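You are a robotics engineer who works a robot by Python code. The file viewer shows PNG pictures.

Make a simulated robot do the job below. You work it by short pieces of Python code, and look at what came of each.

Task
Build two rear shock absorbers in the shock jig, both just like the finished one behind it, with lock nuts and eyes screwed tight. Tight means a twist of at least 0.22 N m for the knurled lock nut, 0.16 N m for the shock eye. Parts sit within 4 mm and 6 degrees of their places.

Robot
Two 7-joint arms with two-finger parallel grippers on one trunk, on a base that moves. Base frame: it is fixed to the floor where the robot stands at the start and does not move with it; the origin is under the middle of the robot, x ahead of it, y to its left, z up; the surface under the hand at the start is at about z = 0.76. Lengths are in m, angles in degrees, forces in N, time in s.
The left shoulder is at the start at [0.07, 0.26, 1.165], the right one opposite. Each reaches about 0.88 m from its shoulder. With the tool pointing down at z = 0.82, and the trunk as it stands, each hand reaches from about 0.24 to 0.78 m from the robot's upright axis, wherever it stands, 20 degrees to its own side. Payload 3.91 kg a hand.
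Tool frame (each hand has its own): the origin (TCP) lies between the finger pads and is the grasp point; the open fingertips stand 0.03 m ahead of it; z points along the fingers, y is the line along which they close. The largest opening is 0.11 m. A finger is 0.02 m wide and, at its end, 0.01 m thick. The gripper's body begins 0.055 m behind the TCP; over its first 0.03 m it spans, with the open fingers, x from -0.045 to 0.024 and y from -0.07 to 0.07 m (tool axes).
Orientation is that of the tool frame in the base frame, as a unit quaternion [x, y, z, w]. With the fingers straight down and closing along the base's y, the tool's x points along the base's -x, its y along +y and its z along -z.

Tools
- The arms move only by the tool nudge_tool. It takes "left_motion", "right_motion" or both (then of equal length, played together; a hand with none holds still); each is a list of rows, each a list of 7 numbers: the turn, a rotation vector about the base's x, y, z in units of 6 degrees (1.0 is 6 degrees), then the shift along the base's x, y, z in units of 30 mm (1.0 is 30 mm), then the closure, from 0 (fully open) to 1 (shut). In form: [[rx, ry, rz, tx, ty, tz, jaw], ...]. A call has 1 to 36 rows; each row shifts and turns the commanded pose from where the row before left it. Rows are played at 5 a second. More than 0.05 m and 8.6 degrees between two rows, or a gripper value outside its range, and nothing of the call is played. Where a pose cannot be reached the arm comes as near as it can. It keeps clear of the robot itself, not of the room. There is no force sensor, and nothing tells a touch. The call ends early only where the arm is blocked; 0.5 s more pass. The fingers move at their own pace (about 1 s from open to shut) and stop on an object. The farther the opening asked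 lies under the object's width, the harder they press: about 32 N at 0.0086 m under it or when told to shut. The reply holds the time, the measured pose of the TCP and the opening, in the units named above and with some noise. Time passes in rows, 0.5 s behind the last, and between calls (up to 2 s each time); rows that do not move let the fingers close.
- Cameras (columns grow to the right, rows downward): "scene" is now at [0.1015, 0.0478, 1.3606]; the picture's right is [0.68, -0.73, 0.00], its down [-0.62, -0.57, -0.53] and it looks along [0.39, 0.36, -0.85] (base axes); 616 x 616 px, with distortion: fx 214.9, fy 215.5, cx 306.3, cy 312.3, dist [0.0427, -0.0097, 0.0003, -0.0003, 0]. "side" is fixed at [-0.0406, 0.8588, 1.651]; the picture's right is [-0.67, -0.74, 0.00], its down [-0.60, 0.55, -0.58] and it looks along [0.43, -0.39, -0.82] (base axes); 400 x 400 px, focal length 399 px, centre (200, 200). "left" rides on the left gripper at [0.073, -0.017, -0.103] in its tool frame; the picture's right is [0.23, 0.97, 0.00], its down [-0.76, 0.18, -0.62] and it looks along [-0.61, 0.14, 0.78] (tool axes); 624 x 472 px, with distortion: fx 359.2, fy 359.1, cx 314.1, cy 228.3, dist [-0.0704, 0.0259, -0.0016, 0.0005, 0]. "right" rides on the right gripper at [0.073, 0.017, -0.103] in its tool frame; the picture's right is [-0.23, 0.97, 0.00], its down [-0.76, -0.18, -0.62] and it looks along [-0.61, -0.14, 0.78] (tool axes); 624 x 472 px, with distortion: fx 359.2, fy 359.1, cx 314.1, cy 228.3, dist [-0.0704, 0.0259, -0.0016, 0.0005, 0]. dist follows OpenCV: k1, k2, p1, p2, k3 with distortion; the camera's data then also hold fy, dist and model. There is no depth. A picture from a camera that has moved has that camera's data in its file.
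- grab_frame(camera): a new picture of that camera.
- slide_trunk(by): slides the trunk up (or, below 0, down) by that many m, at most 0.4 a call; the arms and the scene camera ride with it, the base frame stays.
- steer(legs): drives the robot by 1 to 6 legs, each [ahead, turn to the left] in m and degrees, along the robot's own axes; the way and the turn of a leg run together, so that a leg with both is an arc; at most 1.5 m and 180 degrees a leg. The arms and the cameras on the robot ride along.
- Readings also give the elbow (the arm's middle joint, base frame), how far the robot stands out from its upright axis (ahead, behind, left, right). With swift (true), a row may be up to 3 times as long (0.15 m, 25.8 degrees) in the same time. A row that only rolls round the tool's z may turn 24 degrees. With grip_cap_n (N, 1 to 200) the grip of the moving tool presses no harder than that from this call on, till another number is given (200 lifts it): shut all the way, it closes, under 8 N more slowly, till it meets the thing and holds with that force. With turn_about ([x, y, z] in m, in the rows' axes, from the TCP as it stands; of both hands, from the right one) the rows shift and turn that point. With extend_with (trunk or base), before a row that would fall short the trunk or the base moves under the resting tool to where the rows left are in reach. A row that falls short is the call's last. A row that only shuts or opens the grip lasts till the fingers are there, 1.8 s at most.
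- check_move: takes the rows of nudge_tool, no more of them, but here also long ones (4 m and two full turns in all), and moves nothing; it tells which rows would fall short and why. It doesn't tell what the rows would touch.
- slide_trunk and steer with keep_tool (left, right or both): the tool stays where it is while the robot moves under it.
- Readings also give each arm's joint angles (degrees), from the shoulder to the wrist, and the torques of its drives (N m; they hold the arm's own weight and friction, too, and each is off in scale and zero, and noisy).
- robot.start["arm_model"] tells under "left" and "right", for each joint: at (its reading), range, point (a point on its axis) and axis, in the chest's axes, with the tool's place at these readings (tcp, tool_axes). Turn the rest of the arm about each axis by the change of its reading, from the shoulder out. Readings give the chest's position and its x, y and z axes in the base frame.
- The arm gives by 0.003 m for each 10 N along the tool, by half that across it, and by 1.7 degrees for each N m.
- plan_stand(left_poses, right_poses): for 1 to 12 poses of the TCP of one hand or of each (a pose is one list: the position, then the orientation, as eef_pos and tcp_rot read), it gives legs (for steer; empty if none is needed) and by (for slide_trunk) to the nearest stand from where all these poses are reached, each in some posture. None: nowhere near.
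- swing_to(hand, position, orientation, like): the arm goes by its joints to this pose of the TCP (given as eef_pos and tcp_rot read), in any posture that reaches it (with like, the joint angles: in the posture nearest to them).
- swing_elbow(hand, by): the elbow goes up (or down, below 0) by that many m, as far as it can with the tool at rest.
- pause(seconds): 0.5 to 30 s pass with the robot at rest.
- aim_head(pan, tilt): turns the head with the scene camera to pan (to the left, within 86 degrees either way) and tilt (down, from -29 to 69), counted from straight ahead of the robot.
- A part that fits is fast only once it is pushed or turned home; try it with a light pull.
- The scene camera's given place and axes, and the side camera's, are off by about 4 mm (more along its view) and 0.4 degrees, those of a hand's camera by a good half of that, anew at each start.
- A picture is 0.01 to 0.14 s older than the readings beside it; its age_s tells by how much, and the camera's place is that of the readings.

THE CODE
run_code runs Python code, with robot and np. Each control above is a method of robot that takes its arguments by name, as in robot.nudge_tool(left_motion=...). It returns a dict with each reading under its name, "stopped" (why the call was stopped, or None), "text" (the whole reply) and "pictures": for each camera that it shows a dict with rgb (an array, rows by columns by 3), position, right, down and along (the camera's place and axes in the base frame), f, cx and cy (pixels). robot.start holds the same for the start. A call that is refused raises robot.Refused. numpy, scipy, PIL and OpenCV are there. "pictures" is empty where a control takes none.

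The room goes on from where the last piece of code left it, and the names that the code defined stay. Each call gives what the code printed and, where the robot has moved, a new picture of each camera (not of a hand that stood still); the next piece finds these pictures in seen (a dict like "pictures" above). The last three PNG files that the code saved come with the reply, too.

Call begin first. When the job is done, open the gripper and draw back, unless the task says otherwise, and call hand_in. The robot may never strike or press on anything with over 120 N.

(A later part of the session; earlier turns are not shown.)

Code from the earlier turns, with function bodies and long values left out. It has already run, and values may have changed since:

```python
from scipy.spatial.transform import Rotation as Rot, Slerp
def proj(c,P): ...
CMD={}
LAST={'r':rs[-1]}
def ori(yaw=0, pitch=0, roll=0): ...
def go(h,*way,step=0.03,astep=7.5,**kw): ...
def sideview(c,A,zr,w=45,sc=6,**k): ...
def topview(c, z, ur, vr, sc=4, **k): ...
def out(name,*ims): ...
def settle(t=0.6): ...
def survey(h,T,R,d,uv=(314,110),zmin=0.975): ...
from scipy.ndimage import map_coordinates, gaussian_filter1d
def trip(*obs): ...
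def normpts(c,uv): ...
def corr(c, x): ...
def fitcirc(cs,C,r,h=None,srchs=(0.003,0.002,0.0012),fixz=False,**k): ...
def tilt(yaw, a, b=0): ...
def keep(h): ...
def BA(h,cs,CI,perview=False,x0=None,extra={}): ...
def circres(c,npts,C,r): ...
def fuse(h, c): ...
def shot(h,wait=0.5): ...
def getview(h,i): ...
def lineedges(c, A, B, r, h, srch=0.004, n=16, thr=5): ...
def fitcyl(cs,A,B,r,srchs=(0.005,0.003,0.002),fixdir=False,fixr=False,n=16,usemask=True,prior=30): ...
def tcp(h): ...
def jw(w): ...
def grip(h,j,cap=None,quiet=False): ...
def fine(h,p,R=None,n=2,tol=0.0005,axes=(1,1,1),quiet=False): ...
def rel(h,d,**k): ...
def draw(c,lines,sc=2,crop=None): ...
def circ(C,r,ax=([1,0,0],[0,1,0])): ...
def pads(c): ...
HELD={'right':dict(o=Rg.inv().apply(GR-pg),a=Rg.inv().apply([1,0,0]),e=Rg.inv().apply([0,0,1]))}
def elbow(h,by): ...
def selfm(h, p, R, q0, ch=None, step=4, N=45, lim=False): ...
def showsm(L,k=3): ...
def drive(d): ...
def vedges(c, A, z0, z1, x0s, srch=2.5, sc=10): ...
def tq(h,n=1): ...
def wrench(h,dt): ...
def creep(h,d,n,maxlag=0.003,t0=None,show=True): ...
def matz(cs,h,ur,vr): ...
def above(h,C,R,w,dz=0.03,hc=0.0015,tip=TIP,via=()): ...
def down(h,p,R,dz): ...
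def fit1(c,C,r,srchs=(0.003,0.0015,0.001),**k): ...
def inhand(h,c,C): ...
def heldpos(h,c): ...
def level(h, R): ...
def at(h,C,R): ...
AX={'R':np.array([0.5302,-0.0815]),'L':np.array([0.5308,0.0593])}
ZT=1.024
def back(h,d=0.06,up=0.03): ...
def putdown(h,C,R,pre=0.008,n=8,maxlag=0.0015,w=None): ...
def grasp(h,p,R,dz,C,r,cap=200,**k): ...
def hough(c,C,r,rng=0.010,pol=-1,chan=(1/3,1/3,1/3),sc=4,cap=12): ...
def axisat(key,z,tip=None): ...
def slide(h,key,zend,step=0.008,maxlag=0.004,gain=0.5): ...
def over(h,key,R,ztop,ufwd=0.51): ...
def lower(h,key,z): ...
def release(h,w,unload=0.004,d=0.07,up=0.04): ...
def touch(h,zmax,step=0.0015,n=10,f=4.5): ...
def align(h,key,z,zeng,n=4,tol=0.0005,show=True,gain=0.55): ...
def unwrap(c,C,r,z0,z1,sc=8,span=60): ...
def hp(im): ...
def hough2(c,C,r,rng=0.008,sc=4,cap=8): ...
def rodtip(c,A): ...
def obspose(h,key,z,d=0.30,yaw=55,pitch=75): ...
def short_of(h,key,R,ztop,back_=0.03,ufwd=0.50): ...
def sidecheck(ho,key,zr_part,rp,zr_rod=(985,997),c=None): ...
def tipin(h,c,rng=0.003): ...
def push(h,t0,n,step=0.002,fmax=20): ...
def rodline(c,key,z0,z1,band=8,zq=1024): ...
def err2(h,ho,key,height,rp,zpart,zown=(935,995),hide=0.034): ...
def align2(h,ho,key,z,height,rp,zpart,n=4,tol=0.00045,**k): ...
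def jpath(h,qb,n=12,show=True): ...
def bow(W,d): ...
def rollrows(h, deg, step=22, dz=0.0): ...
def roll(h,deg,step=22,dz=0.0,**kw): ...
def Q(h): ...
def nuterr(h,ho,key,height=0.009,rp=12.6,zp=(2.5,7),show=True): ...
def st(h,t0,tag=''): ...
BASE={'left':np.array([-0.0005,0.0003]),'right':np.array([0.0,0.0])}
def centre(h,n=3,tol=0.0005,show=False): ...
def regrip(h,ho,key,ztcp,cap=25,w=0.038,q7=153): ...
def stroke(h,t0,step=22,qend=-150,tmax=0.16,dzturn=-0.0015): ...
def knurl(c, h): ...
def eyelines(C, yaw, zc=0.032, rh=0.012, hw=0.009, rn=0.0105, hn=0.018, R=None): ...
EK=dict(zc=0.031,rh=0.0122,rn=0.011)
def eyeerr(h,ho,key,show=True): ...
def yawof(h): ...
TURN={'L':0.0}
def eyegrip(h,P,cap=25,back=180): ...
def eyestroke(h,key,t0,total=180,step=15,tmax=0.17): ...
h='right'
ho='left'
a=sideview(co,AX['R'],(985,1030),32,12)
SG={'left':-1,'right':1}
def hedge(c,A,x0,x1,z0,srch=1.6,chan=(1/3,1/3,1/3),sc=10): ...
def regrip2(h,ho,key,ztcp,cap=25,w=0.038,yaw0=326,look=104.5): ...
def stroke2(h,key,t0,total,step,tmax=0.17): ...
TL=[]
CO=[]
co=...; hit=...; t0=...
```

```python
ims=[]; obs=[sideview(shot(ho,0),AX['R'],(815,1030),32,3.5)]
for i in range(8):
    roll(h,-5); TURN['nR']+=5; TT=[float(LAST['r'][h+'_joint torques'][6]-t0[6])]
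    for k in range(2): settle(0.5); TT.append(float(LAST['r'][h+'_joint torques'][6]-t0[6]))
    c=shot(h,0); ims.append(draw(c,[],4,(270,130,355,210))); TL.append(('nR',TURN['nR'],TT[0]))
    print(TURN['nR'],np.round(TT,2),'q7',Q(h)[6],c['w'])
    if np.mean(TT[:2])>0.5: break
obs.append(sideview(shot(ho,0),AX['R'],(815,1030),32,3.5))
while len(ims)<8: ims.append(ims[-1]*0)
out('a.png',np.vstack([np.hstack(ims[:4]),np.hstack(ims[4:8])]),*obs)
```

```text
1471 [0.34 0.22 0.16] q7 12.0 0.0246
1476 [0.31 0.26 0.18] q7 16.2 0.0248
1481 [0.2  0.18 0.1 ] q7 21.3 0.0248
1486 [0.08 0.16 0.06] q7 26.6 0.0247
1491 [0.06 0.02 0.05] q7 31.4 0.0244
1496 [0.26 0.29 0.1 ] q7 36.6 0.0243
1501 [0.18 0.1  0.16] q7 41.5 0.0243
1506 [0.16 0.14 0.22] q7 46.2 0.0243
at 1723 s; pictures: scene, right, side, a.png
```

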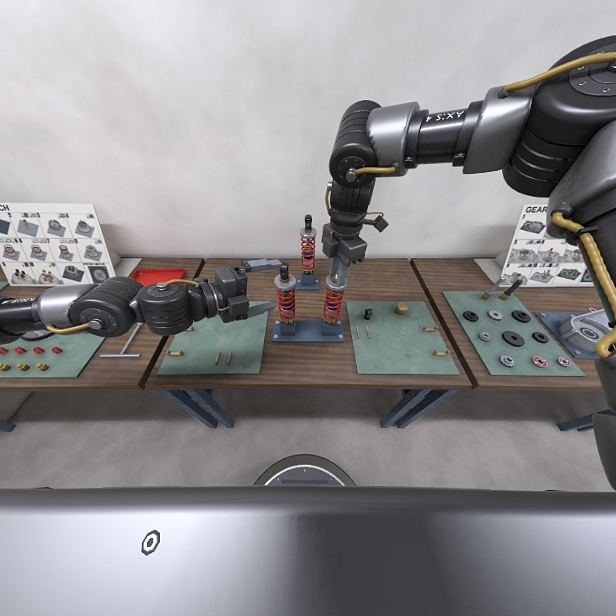

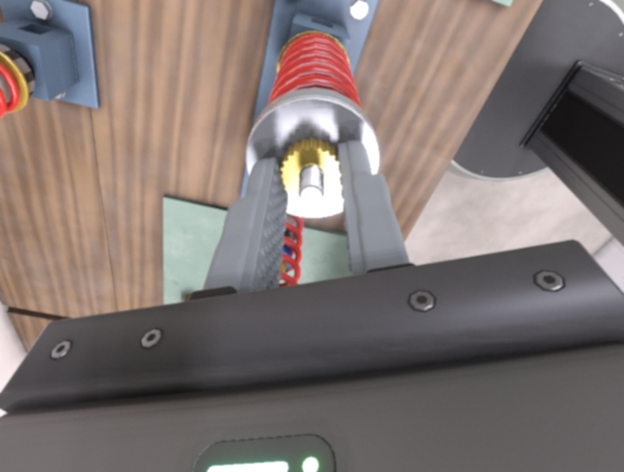

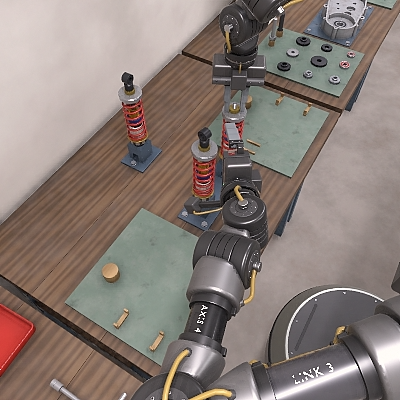

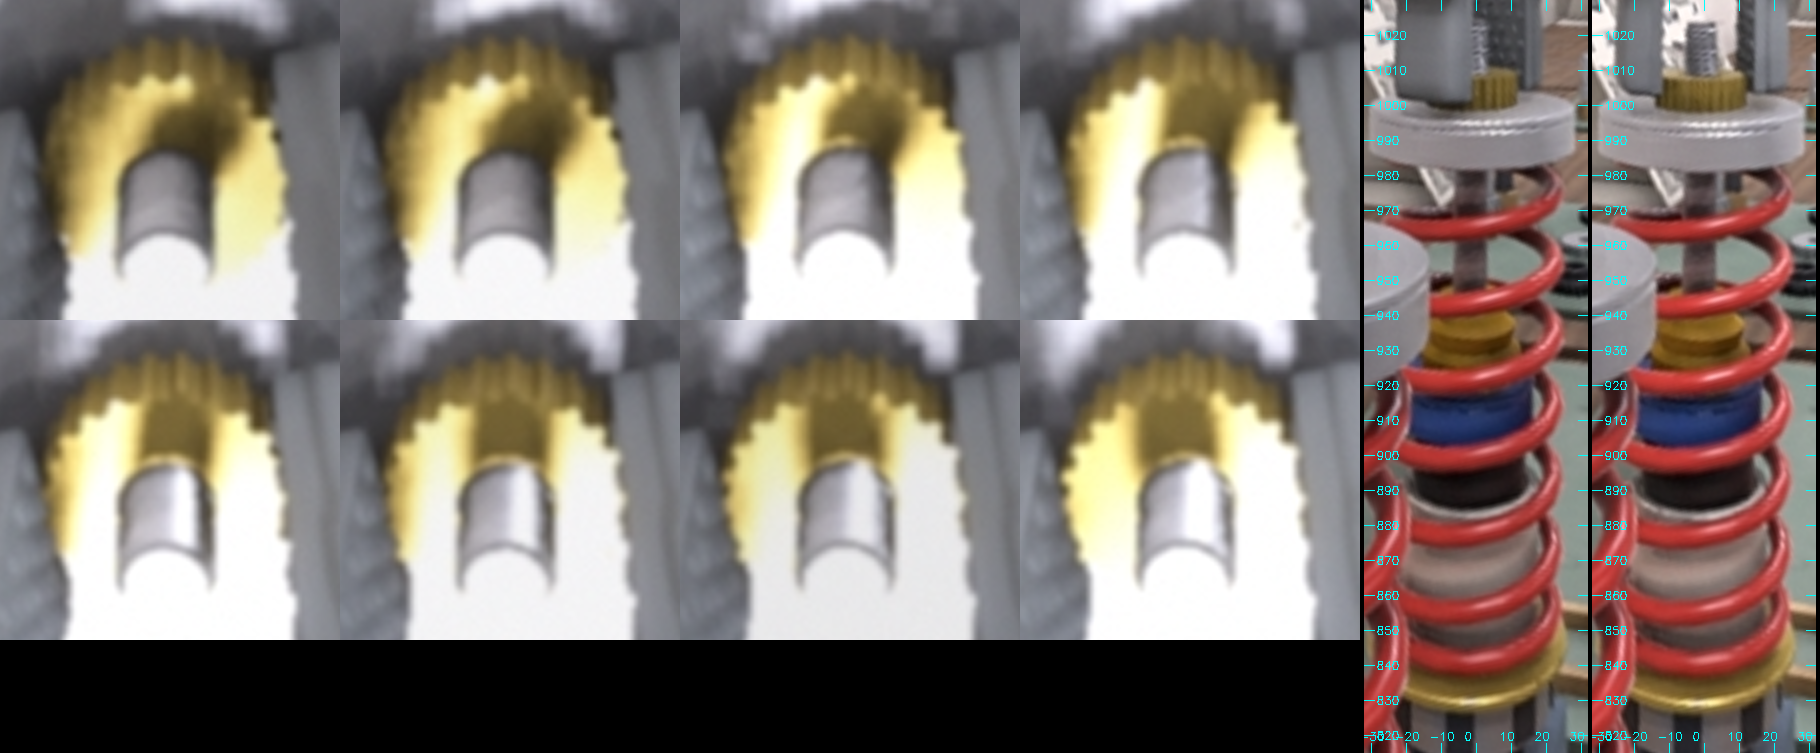

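```python
grip(h,jw(0.036)); roll(h,194.5+4-yawof(h)); roll(h,-4)
print(tcp(h)[0]); rel(h,[0,0,-0.0015],quiet=True)
c,xt=centre(h,n=2); print(tcp(h)[0]); t0=tq(h,5)
co=shot(ho,0); a=sideview(co,AX['R'],(988,1030),30,12)
grip(h,1.0,cap=200); st(h,t0,'gripped'); c=shot(h); co=shot(ho,0)
out('a.png',a,sideview(co,AX['R'],(988,1030),30,12),draw(c,[],6,(265,120,360,215)))
```

```text
right width 0.0363
[ 0.5312 -0.0865  1.033 ]
 centre [ 0.09 -0.94] 4.37 0.14 69 z 1.032
 centre [ 0.05 -0.93] 4.33 0.12 68 z 1.0321
 centre [0.84 1.02] 4.29 0.14 64 z 1.0309
[ 0.5297 -0.0841  1.0309]
right width 0.0247
gripped p [ 0.5301 -0.0841  1.0309] lag [-1.  -0.7 -5.8] er [ 0.01 -0.63 -0.01] q7 -24.6 T7 0.000 F [-0.4 -1.4  0.1] w 0.0247
at 1732 s; pictures: scene, right, side
```

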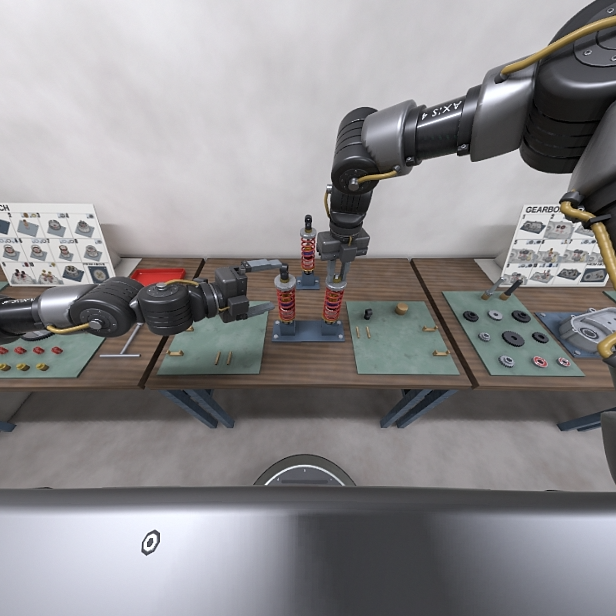

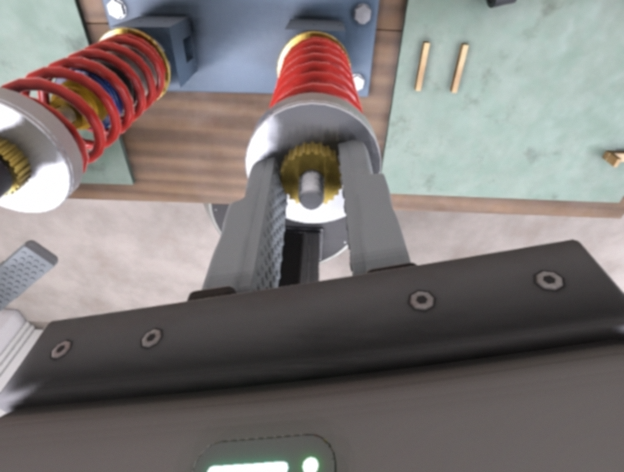

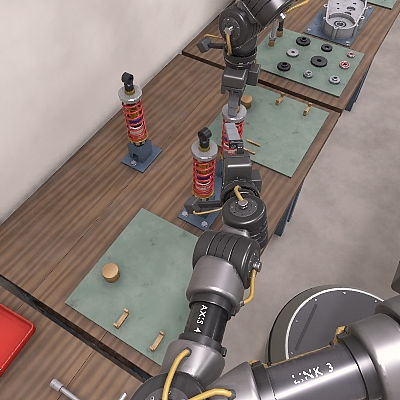

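```python
out('a.png',sideview(co,AX['R'],(988,1030),30,12),draw(c,[],6,(265,120,360,215)))
def teeth(c,h,z=1.0095):
    # angle of the knurl pattern on the nut's side facing the hand camera, in the tool frame
    p,R=c['tcp']; th=np.radians(np.arange(-37.5,37.5,0.5)); G=[]
    for zz in np.arange(0.002,0.0075,0.001):
        P=p+R.apply(np.c_[KC[0]+0.0127*np.cos(th),KC[1]+0.0127*np.sin(th),np.full(len(th),KC[2]+zz)]); uv=proj(c,P)
        G.append(map_coordinates(np.asarray(c['rgb']).astype('f4').mean(2),[uv[:,1],uv[:,0]],order=1))
    g=np.mean(G,0); g=g-gaussian_filter1d(g,15,mode='nearest'); zf=np.sum(g*np.hanning(len(g))*np.exp(-24j*th))
    return round(float(-np.degrees(np.angle(zf))/24),1),round(abs(zf))
p,R=c['tcp']; KC=np.r_[BASE[h],p[2]-1.0092]; print(KC,teeth(c,h))
```

```text
[-0.0007 -0.0002  0.0217] (-2.9, 133)
at 1732 s; pictures: a.png
```

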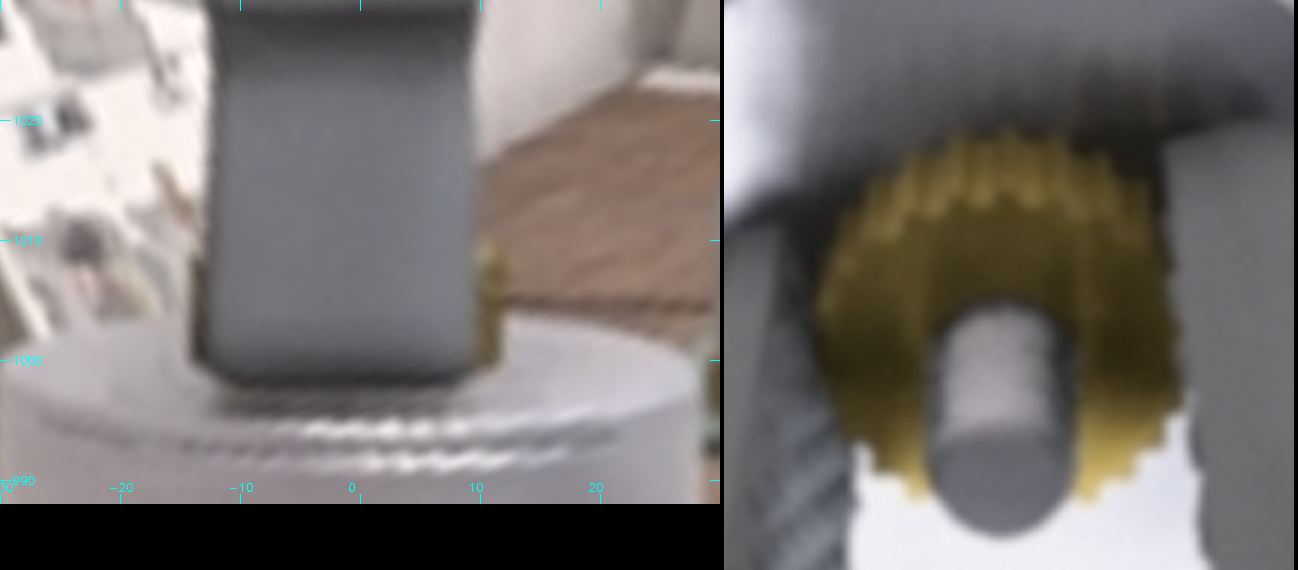

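```python
def tighten(h,t0,n,step=4,tmax=0.5,show=False):
    ims=[]
    for i in range(n):
        roll(h,-step); TT=[SG[h]*float(LAST['r'][h+'_joint torques'][6]-t0[6])]; F=wrench(h,np.array(LAST['r'][h+'_joint torques'])-t0)
        settle(0.5); TT.append(SG[h]*float(LAST['r'][h+'_joint torques'][6]-t0[6]))
        c=shot(h,0); ims.append(draw(c,[],4,(270,130,355,210)))
        print(i,np.round(TT,2),'yaw %.0f'%yawof(h),'w',c['w'],'teeth',teeth(c,h),'F',np.round(F[:3],0))
        if np.mean(TT)>tmax: break
    return ims
ims=tighten(h,t0,10)
ims=ims+[ims[-1]*0]*(10-len(ims)); out('a.png',np.vstack([np.hstack(ims[:5]),np.hstack(ims[5:10])]))
```

```text
0 [0.17 0.22] yaw 191 w 0.0246 teeth (-6.0, 195) F [-1. -1.  1.]
1 [0.12 0.09] yaw 187 w 0.0245 teeth (3.6, 101) F [ 1. -1. -2.]
2 [0.16 0.06] yaw 183 w 0.0245 teeth (-3.0, 69) F [-2. -2. -1.]
3 [0.27 0.29] yaw 179 w 0.0245 teeth (-3.7, 123) F [-1. -0. -4.]
4 [0.39 0.21] yaw 175 w 0.0245 teeth (-4.7, 132) F [ 2.  0. -2.]
5 [0.33 0.32] yaw 171 w 0.0245 teeth (-3.9, 141) F [ 1.  0. -2.]
6 [0.36 0.33] yaw 167 w 0.0246 teeth (-3.4, 128) F [ 2.  1. -3.]
7 [0.36 0.27] yaw 163 w 0.0246 teeth (-4.2, 165) F [-1.  0. -4.]
8 [0.4  0.22] yaw 159 w 0.0246 teeth (-5.0, 199) F [ 1. -3. -6.]
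9 [0.3  0.19] yaw 155 w 0.0246 teeth (-5.1, 322) F [ 3.  0. -2.]
at 1743 s; pictures: scene, right, side, a.png
```

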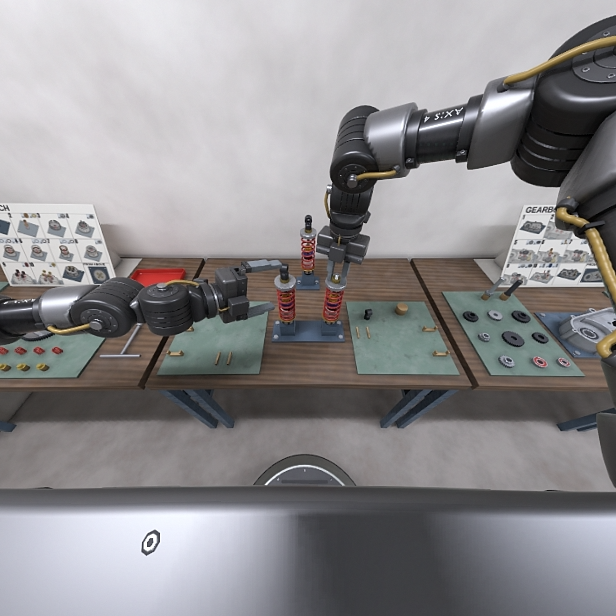

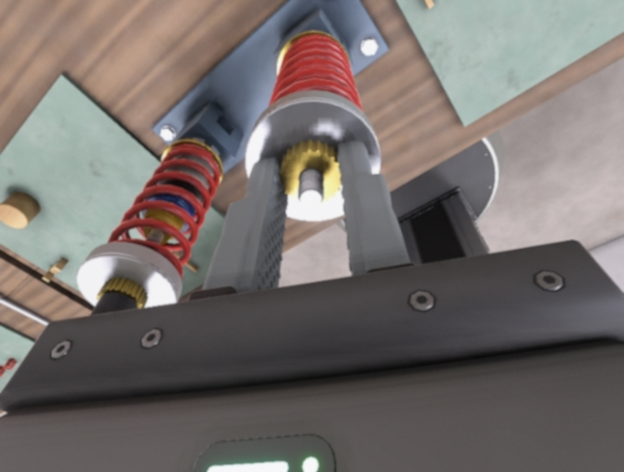

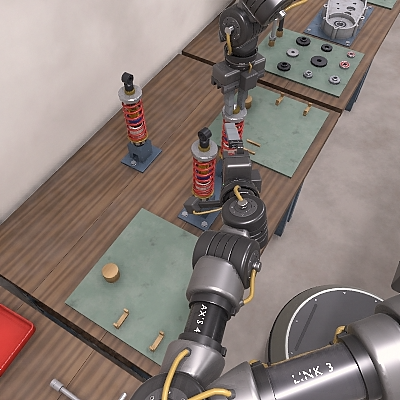

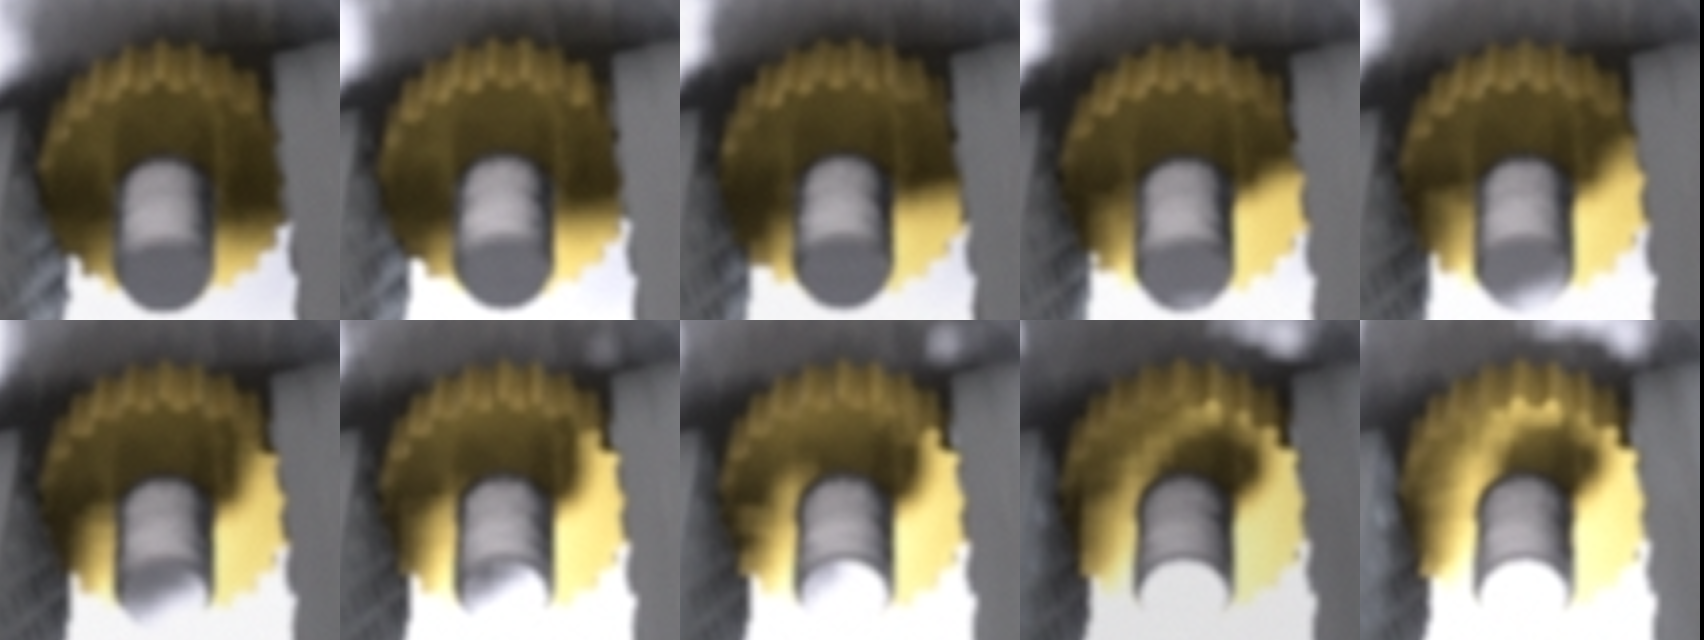

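```python
ims=tighten(h,t0,10,step=5)
ims=ims+[ims[-1]*0]*(10-len(ims)); out('a.png',np.vstack([np.hstack(ims[:5]),np.hstack(ims[5:10])]))
```

```text
0 [0.32 0.26] yaw 150 w 0.0244 teeth (-5.8, 401) F [ 3. -1. -2.]
1 [0.35 0.23] yaw 145 w 0.0247 teeth (4.2, 593) F [ 3.  0. -2.]
2 [0.22 0.15] yaw 140 w 0.0248 teeth (-1.4, 508) F [ 6.  2. -2.]
3 [0.31 0.05] yaw 135 w 0.0247 teeth (-6.5, 394) F [ 2. -2. -2.]
4 [0.08 0.07] yaw 129 w 0.0243 teeth (3.3, 156) F [ 6.  2. -1.]
5 [0.27 0.18] yaw 124 w 0.0242 teeth (-0.4, 77) F [ 8.  1. -2.]
6 [0.37 0.31] yaw 119 w 0.0243 teeth (-4.4, 66) F [ 2. -4. -3.]
7 [0.29 0.28] yaw 115 w 0.0246 teeth (-4.4, 80) F [ 1. -1. -2.]
8 [0.22 0.11] yaw 110 w 0.0247 teeth (-6.2, 71) F [ 1. -2. -3.]
9 [0.1  0.11] yaw 105 w 0.0247 teeth (-5.5, 157) F [ 5. -0.  0.]
at 1754 s; pictures: scene, right, side, a.png
```

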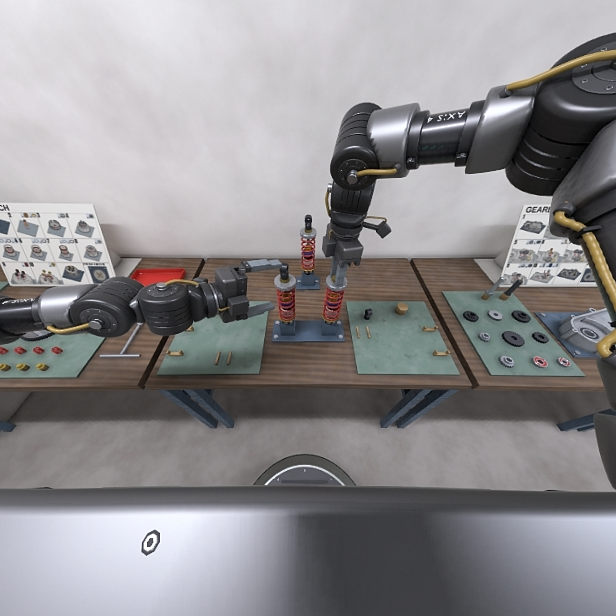

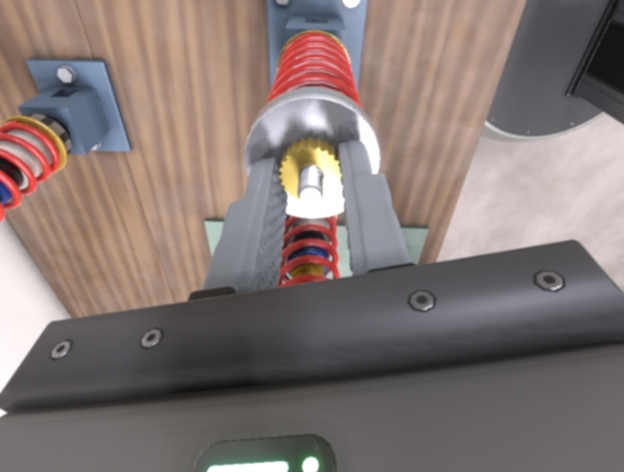

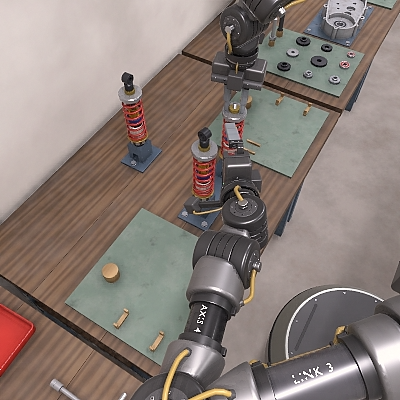

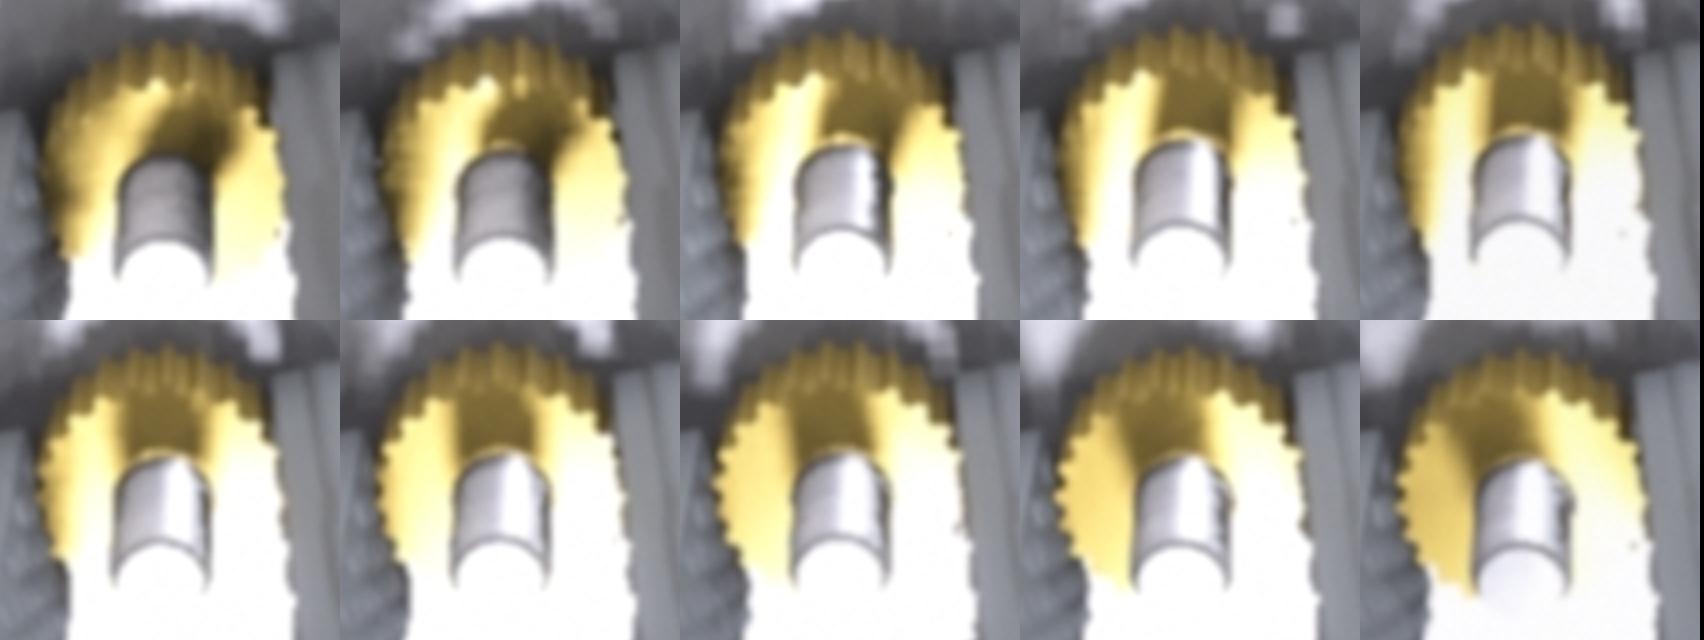

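```python
def oteeth(c,A,z0=1001,z1=1006):
    er,m,ex=vedges(c,A,z0,z1,(-12.7,12.7),2.5)
    im=sideview(c,A,(z0,z1),20,10,grid=False).astype('f4').mean((0,2)); xs=np.arange(-20,20,0.1); th=np.radians(np.arange(-45,45,0.5))
    g=np.interp(m+12.9*np.sin(th)*1.04,xs[:len(im)],im); g=g-gaussian_filter1d(g,15,mode='nearest'); zf=np.sum(g*np.hanning(len(g))*np.exp(-24j*th))
    return round(float(-np.degrees(np.angle(zf))/24),1),round(abs(zf)),m
grip(h,jw(0.038)); Z=[]
for i in range(8):
    roll(h,-4 ); Z.append(float(LAST['r'][h+'_joint torques'][6]-t0[6]))
print('free',np.round(Z,2),np.mean(Z))
roll(h,104.5-yawof(h)); co1=shot(ho); print(oteeth(co1,AX['R']))
t0,_=regrip2(h,ho,'R',1.0315,cap=200,look=yawof(h)+0.01,yaw0=290)
L=[]
for i in range(12):
    roll(h,-15,step=5); L.append(round(float(LAST['r'][h+'_joint torques'][6]-t0[6]),2))
print(L); st(h,t0)
grip(h,jw(0.038)); roll(h,104.5-yawof(h)); co2=shot(ho); print(oteeth(co2,AX['R']))
out('a.png',sideview(co1,AX['R'],(988,1030),22,12),sideview(co2,AX['R'],(988,1030),22,12))
```

```text
right width 0.0378
free [ 0.    0.13 -0.05  0.09  0.06  0.01  0.09  0.01] 0.0425
(-7.1, 16, -1.0)
 centre [-0.9  -0.38] 3.86 0.05 53 z 1.0313
 centre [-0.69  0.58] 3.86 0.09 54 z 1.0328
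 centre [-0.7   0.44] 3.88 0.07 53 z 1.0325
gripped p [ 0.5307 -0.0856  1.0324] lag [-1.2 -0.1 -7.3] er [ 0.4  -0.13 -0.15] q7 -118.0 T7 -0.043 F [ 0.1  0.1 -1.1] w 0.0246
[0.15, 0.22, -0.05, 0.26, 0.05, 0.17, -0.01, 0.29, 0.05, 0.31, 0.03, 0.18]
 p [ 0.5301 -0.0833  1.0323] lag [-0.5 -2.3 -7.2] er [-0.31  0.38 -0.36] q7 55.5 T7 0.177 F [ 5.1 -0.1 -1.9] w 0.0245
right width 0.0374
(3.6, 98, -0.95)
at 1784 s; pictures: scene, right, side, a.png
```

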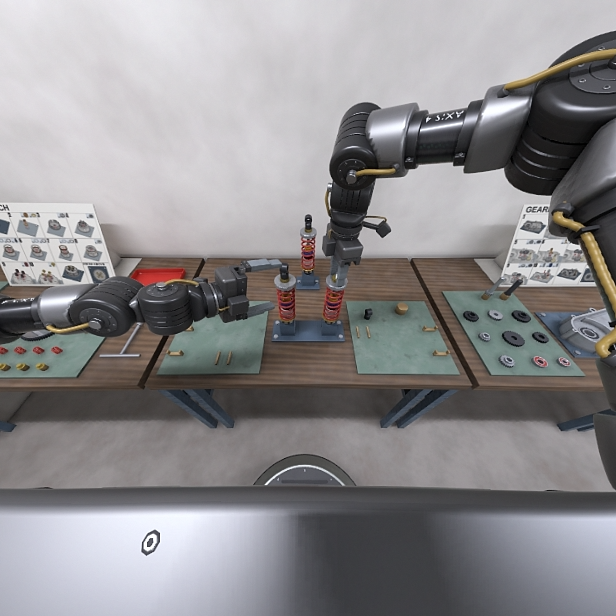

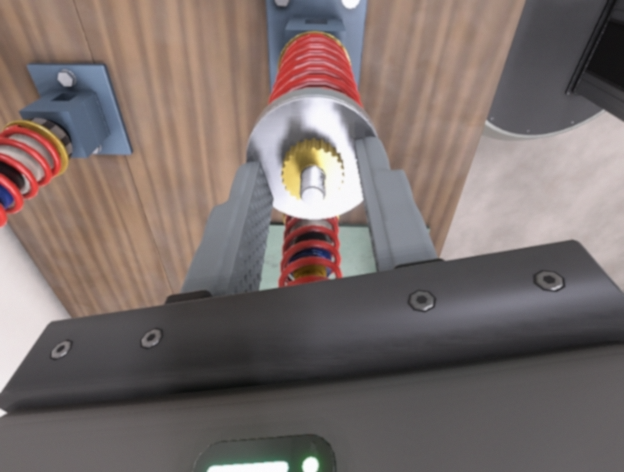

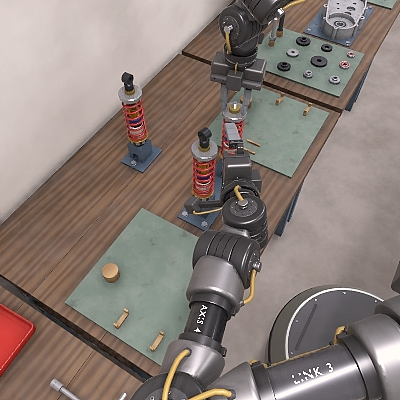

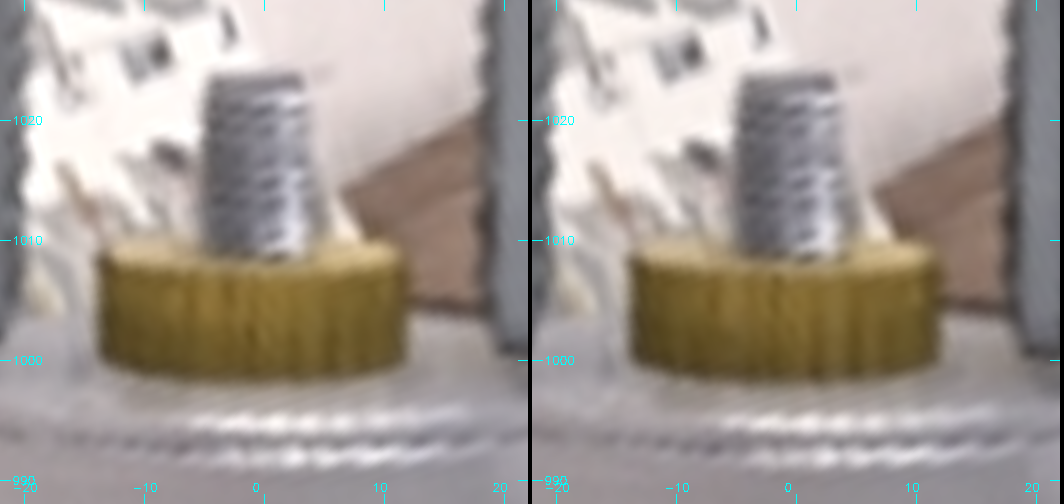

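```python
CMD[h][0]=tcp(h)[0].copy()
rel(h,[0,0,0.02],step=0.007,quiet=True); rel(h,[0,0,0.035],step=0.015,quiet=True)
go(h,(None,ori(194.5)),quiet=True); c=shot(h); cn=c
xt=fit1(c,np.r_[0.530,-0.086,ZT],0.004,srchs=(0.0018,0.0008,0.0005),pol=0); print(xt)
Rt=ori(185); PE=np.array([0.586,-0.226,0.768])
go(h,([0.55,-0.18,1.09],),([0.584,-0.228,1.0],Rt),([0.586,-0.226,0.885],),step=0.025); c=shot(h)
out('a.png',draw(cn,[circ(xt[0],xt[0][3])],4,(250,50,390,190)),topview(c,0.799,(550,625),(-262,-187),8),draw(c,[circ(PE,0.011)],5,(250,40,380,170)))
```

```text
(array([ 0.5299, -0.0851,  1.024 ,  0.0037]), 0.04, 73)
right p [ 0.5862 -0.2281  0.8844] err mm [ 0.2 -2.1 -0.6] rot err [0.2 0.4 0.2] w 0.0374 q [100.4, 16.8, -125.7, 70.6, -61.8, 20.3, -39.8]
at 1794 s; pictures: scene, right, side, a.png
```

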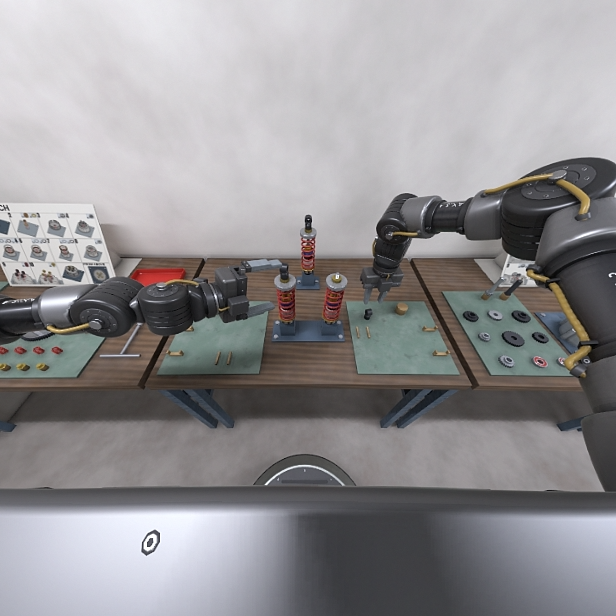

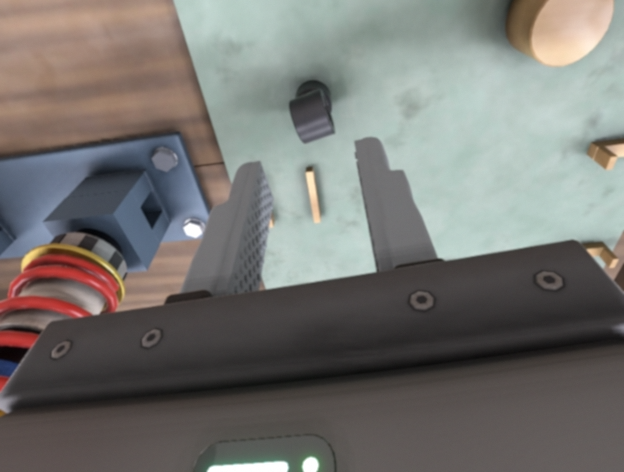

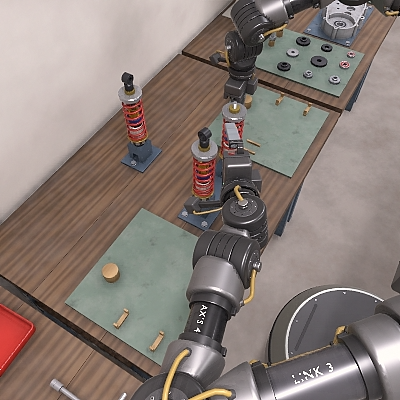

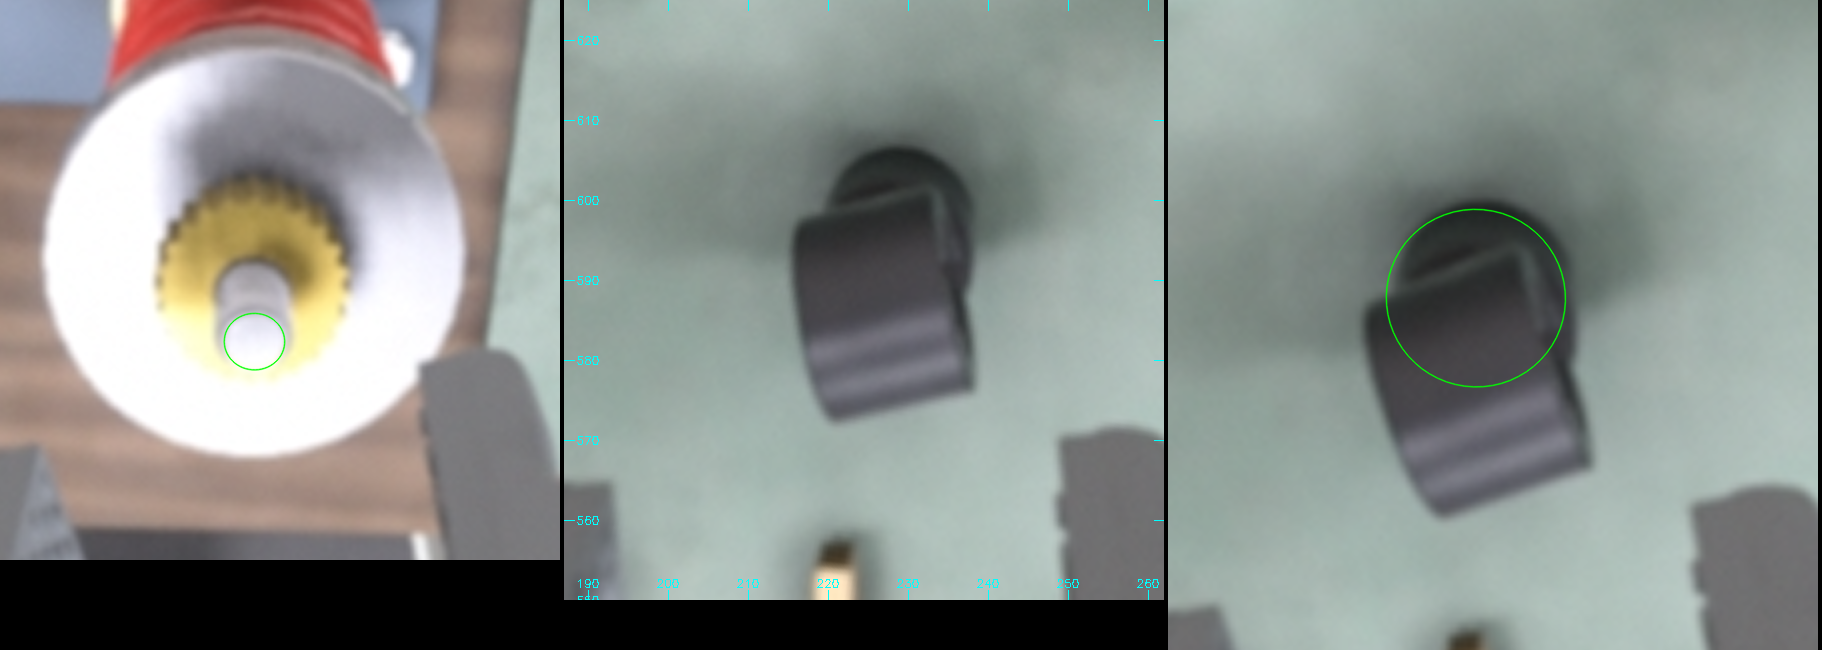

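```python
AX['R']=np.array([0.5301,-0.0852])
x,md,n=fit1(c,[0.587,-0.227,0.768],0.011,srchs=(0.0015,0.001),pol=1,arc=(-100,50)); print(x,md,n)
Rt=ori(192.9); PE=np.r_[x[:2],0.768]; p=np.r_[PE[:2],0.8205]
go(h,(p+[0,0,0.045],Rt,jw(0.036)),quiet=True); fine(h,p+[0,0,0.03],Rt,n=2); down(h,p,Rt,0.03)
BE=np.array([-0.0003,-0.0002])
for i in range(5):
    c=shot(h); x,md,n=fit1(c,PE,0.011,srchs=(0.0015,0.001),pol=1,arc=(-75,75)); o=inhand(h,c,x)['o']; e=o[:2]-BE; print(x,md,n,o)
    if np.abs(e).max()<0.0005 or i==4: break
    rel(h,CMD[h][1].apply([e[0]*0.5,e[1]*0.5,0])*[1,1,0],quiet=True)
a=draw(c,eyelines(np.r_[x[:2],0.768],192.9,hn=0.015,**EK)+pads(c),5,(250,100,380,230))
grip(h,1.0,cap=25); c=shot(h); x,md,n=fit1(c,x,0.011,srchs=(0.0015,0.001),pol=1,arc=(-70,70)); HELD[h]=inhand(h,c,x); print(x,HELD[h])
out('a.png',a,draw(c,eyelines(np.r_[x[:2],0.768],192.9,hn=0.015,**EK)+pads(c),5,(250,100,380,230)))
```

```text
[ 0.587  -0.2271  0.768   0.0109] 0.07 73
right fine: at [ 0.5871 -0.2269  0.8521] left mm [-0.1 -0.3 -1.6] [-0.11 -0.06  0.19] q [96.9, 16.3, -126.0, 68.8, -59.8, 18.1, -47.8]
right fine: at [ 0.5867 -0.2268  0.8201] left mm [ 0.3 -0.3  0.4] [-0.15 -0.15  0.16] q [93.4, 15.4, -126.7, 66.0, -57.7, 16.9, -48.6]
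[ 0.5865 -0.2266  0.768   0.0112] 0.09 73 [-0.0001 -0.0001  0.0522]
right width 0.0178
[ 0.5857 -0.2267  0.768   0.0111] {'o': array([-0.0011, -0.0005,  0.0534]), 'a': array([ 0.0065,  0.0056, -1.    ])}
at 1804 s; pictures: scene, right, side, a.png
```

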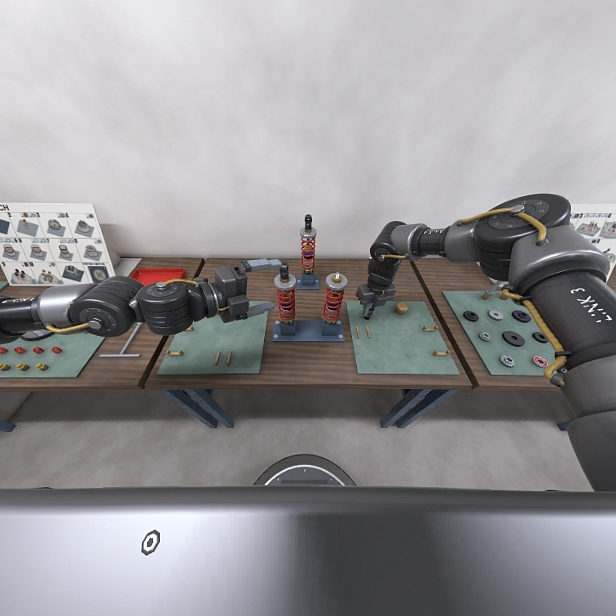

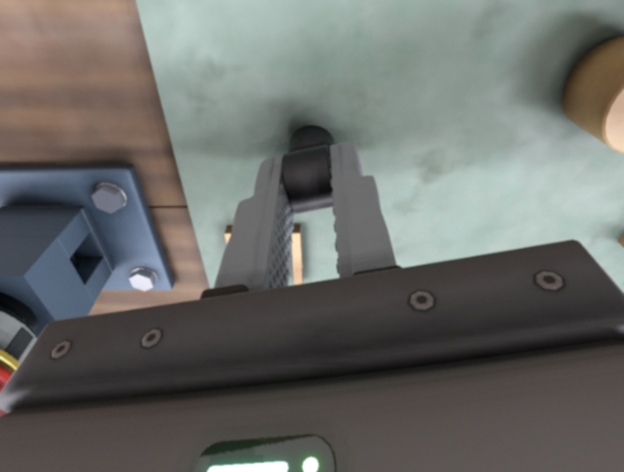

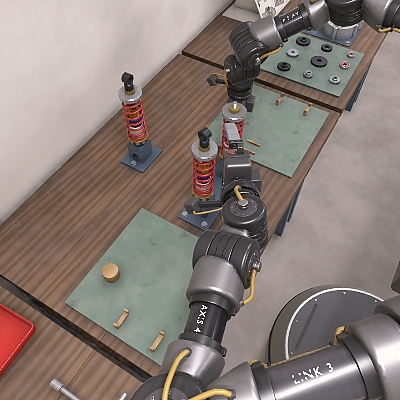

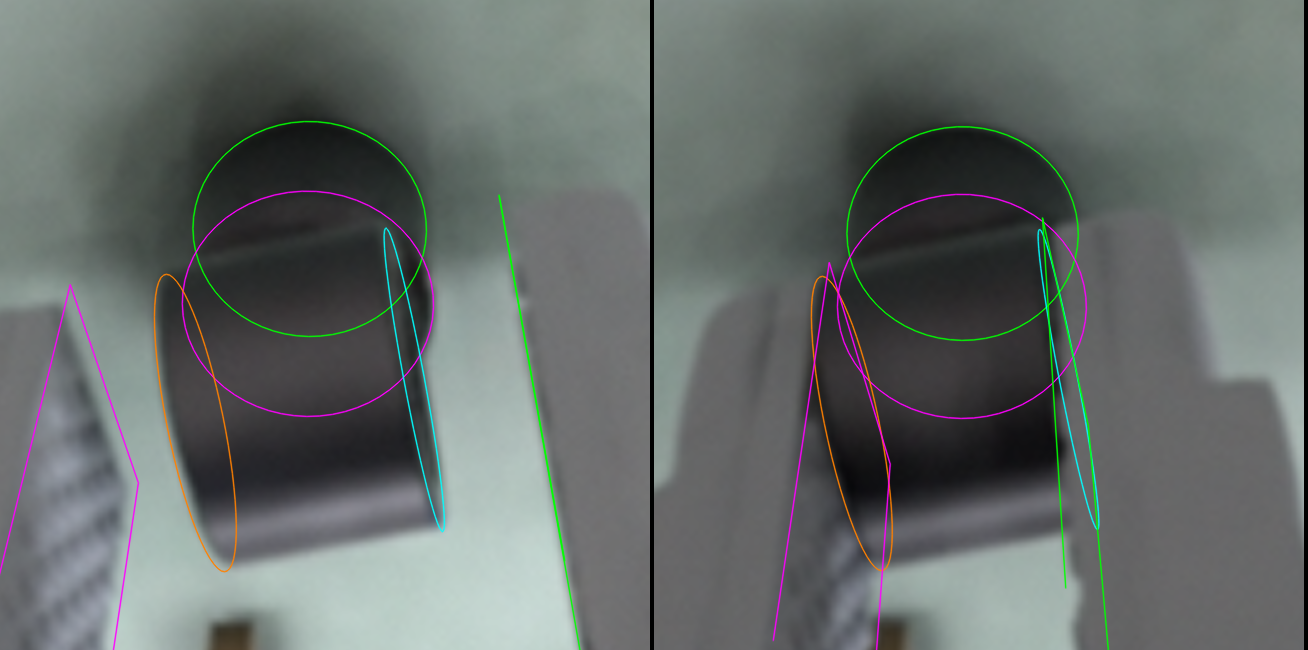

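```python
rel(h,[0,0,0.015],step=0.005,quiet=True); rel(h,[0,-0.005,0.06],step=0.015,quiet=True)
Rw=Rot.from_euler('x',1.2,degrees=True)*ori(194.5); zz=at(h,np.r_[AX['R'],1.034],Rw)
go(h,([0.58,-0.21,1.09],),(zz+[0.01,-0.04,0.015],Rw),(zz+[0,0,0.008],),(zz,),step=0.025,quiet=True); fine(h,zz,Rw,n=2)
d,B,c,co=eyeerr(h,ho,'R',show=False); a=sideview(co,AX['R'],(990,1080),25,7)
rel(h,np.r_[np.clip(d*0.6,-0.001,0.001),-0.006],step=0.003,quiet=True)
for i in range(4):
    d,B,c,co=eyeerr(h,ho,'R')
    if np.abs(d).max()<0.0005 or np.abs(d).max()>0.003 or i==3: break
    rel(h,np.r_[d*0.6,-0.0001],quiet=True)
out('b.png',a)
```

```text
right fine: at [ 0.5303 -0.0883  1.0876] left mm [ 1.   1.8 -0.2] [-0.2   0.11  0.08] q [122.3, 6.2, -117.6, 81.6, -69.9, 35.4, -30.7]
bottom [ 0.5292 -0.0866  1.0341] own [-12.5  13.7] 1.68 obs [-13.2  12.8] [-10.34  10.96] -0.51 rod -0.05 -> e mm [0.08 1.68]
bottom [ 0.5288 -0.086   1.0282] own [-13.   13.2] 0.56 obs [-13.3  13. ] [-9.9 11.5] -0.95 rod -0.3 -> e mm [0.84 0.52]
bottom [ 0.5285 -0.0858  1.0288] own [-12.8  13.1] 0.38 obs [-13.4  12.3] [-10.2  11.3] -1.1 rod -0.15 -> e mm [1.05 0.33]
bottom [ 0.5301 -0.0859  1.0286] own [-13.3  13.2] 0.24 obs [-13.5  12.2] [-11.24   9.96] -0.01 rod -0.35 -> e mm [-0.06  0.25]
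at 1816 s; pictures: scene, right, side, a.png, b.png
```

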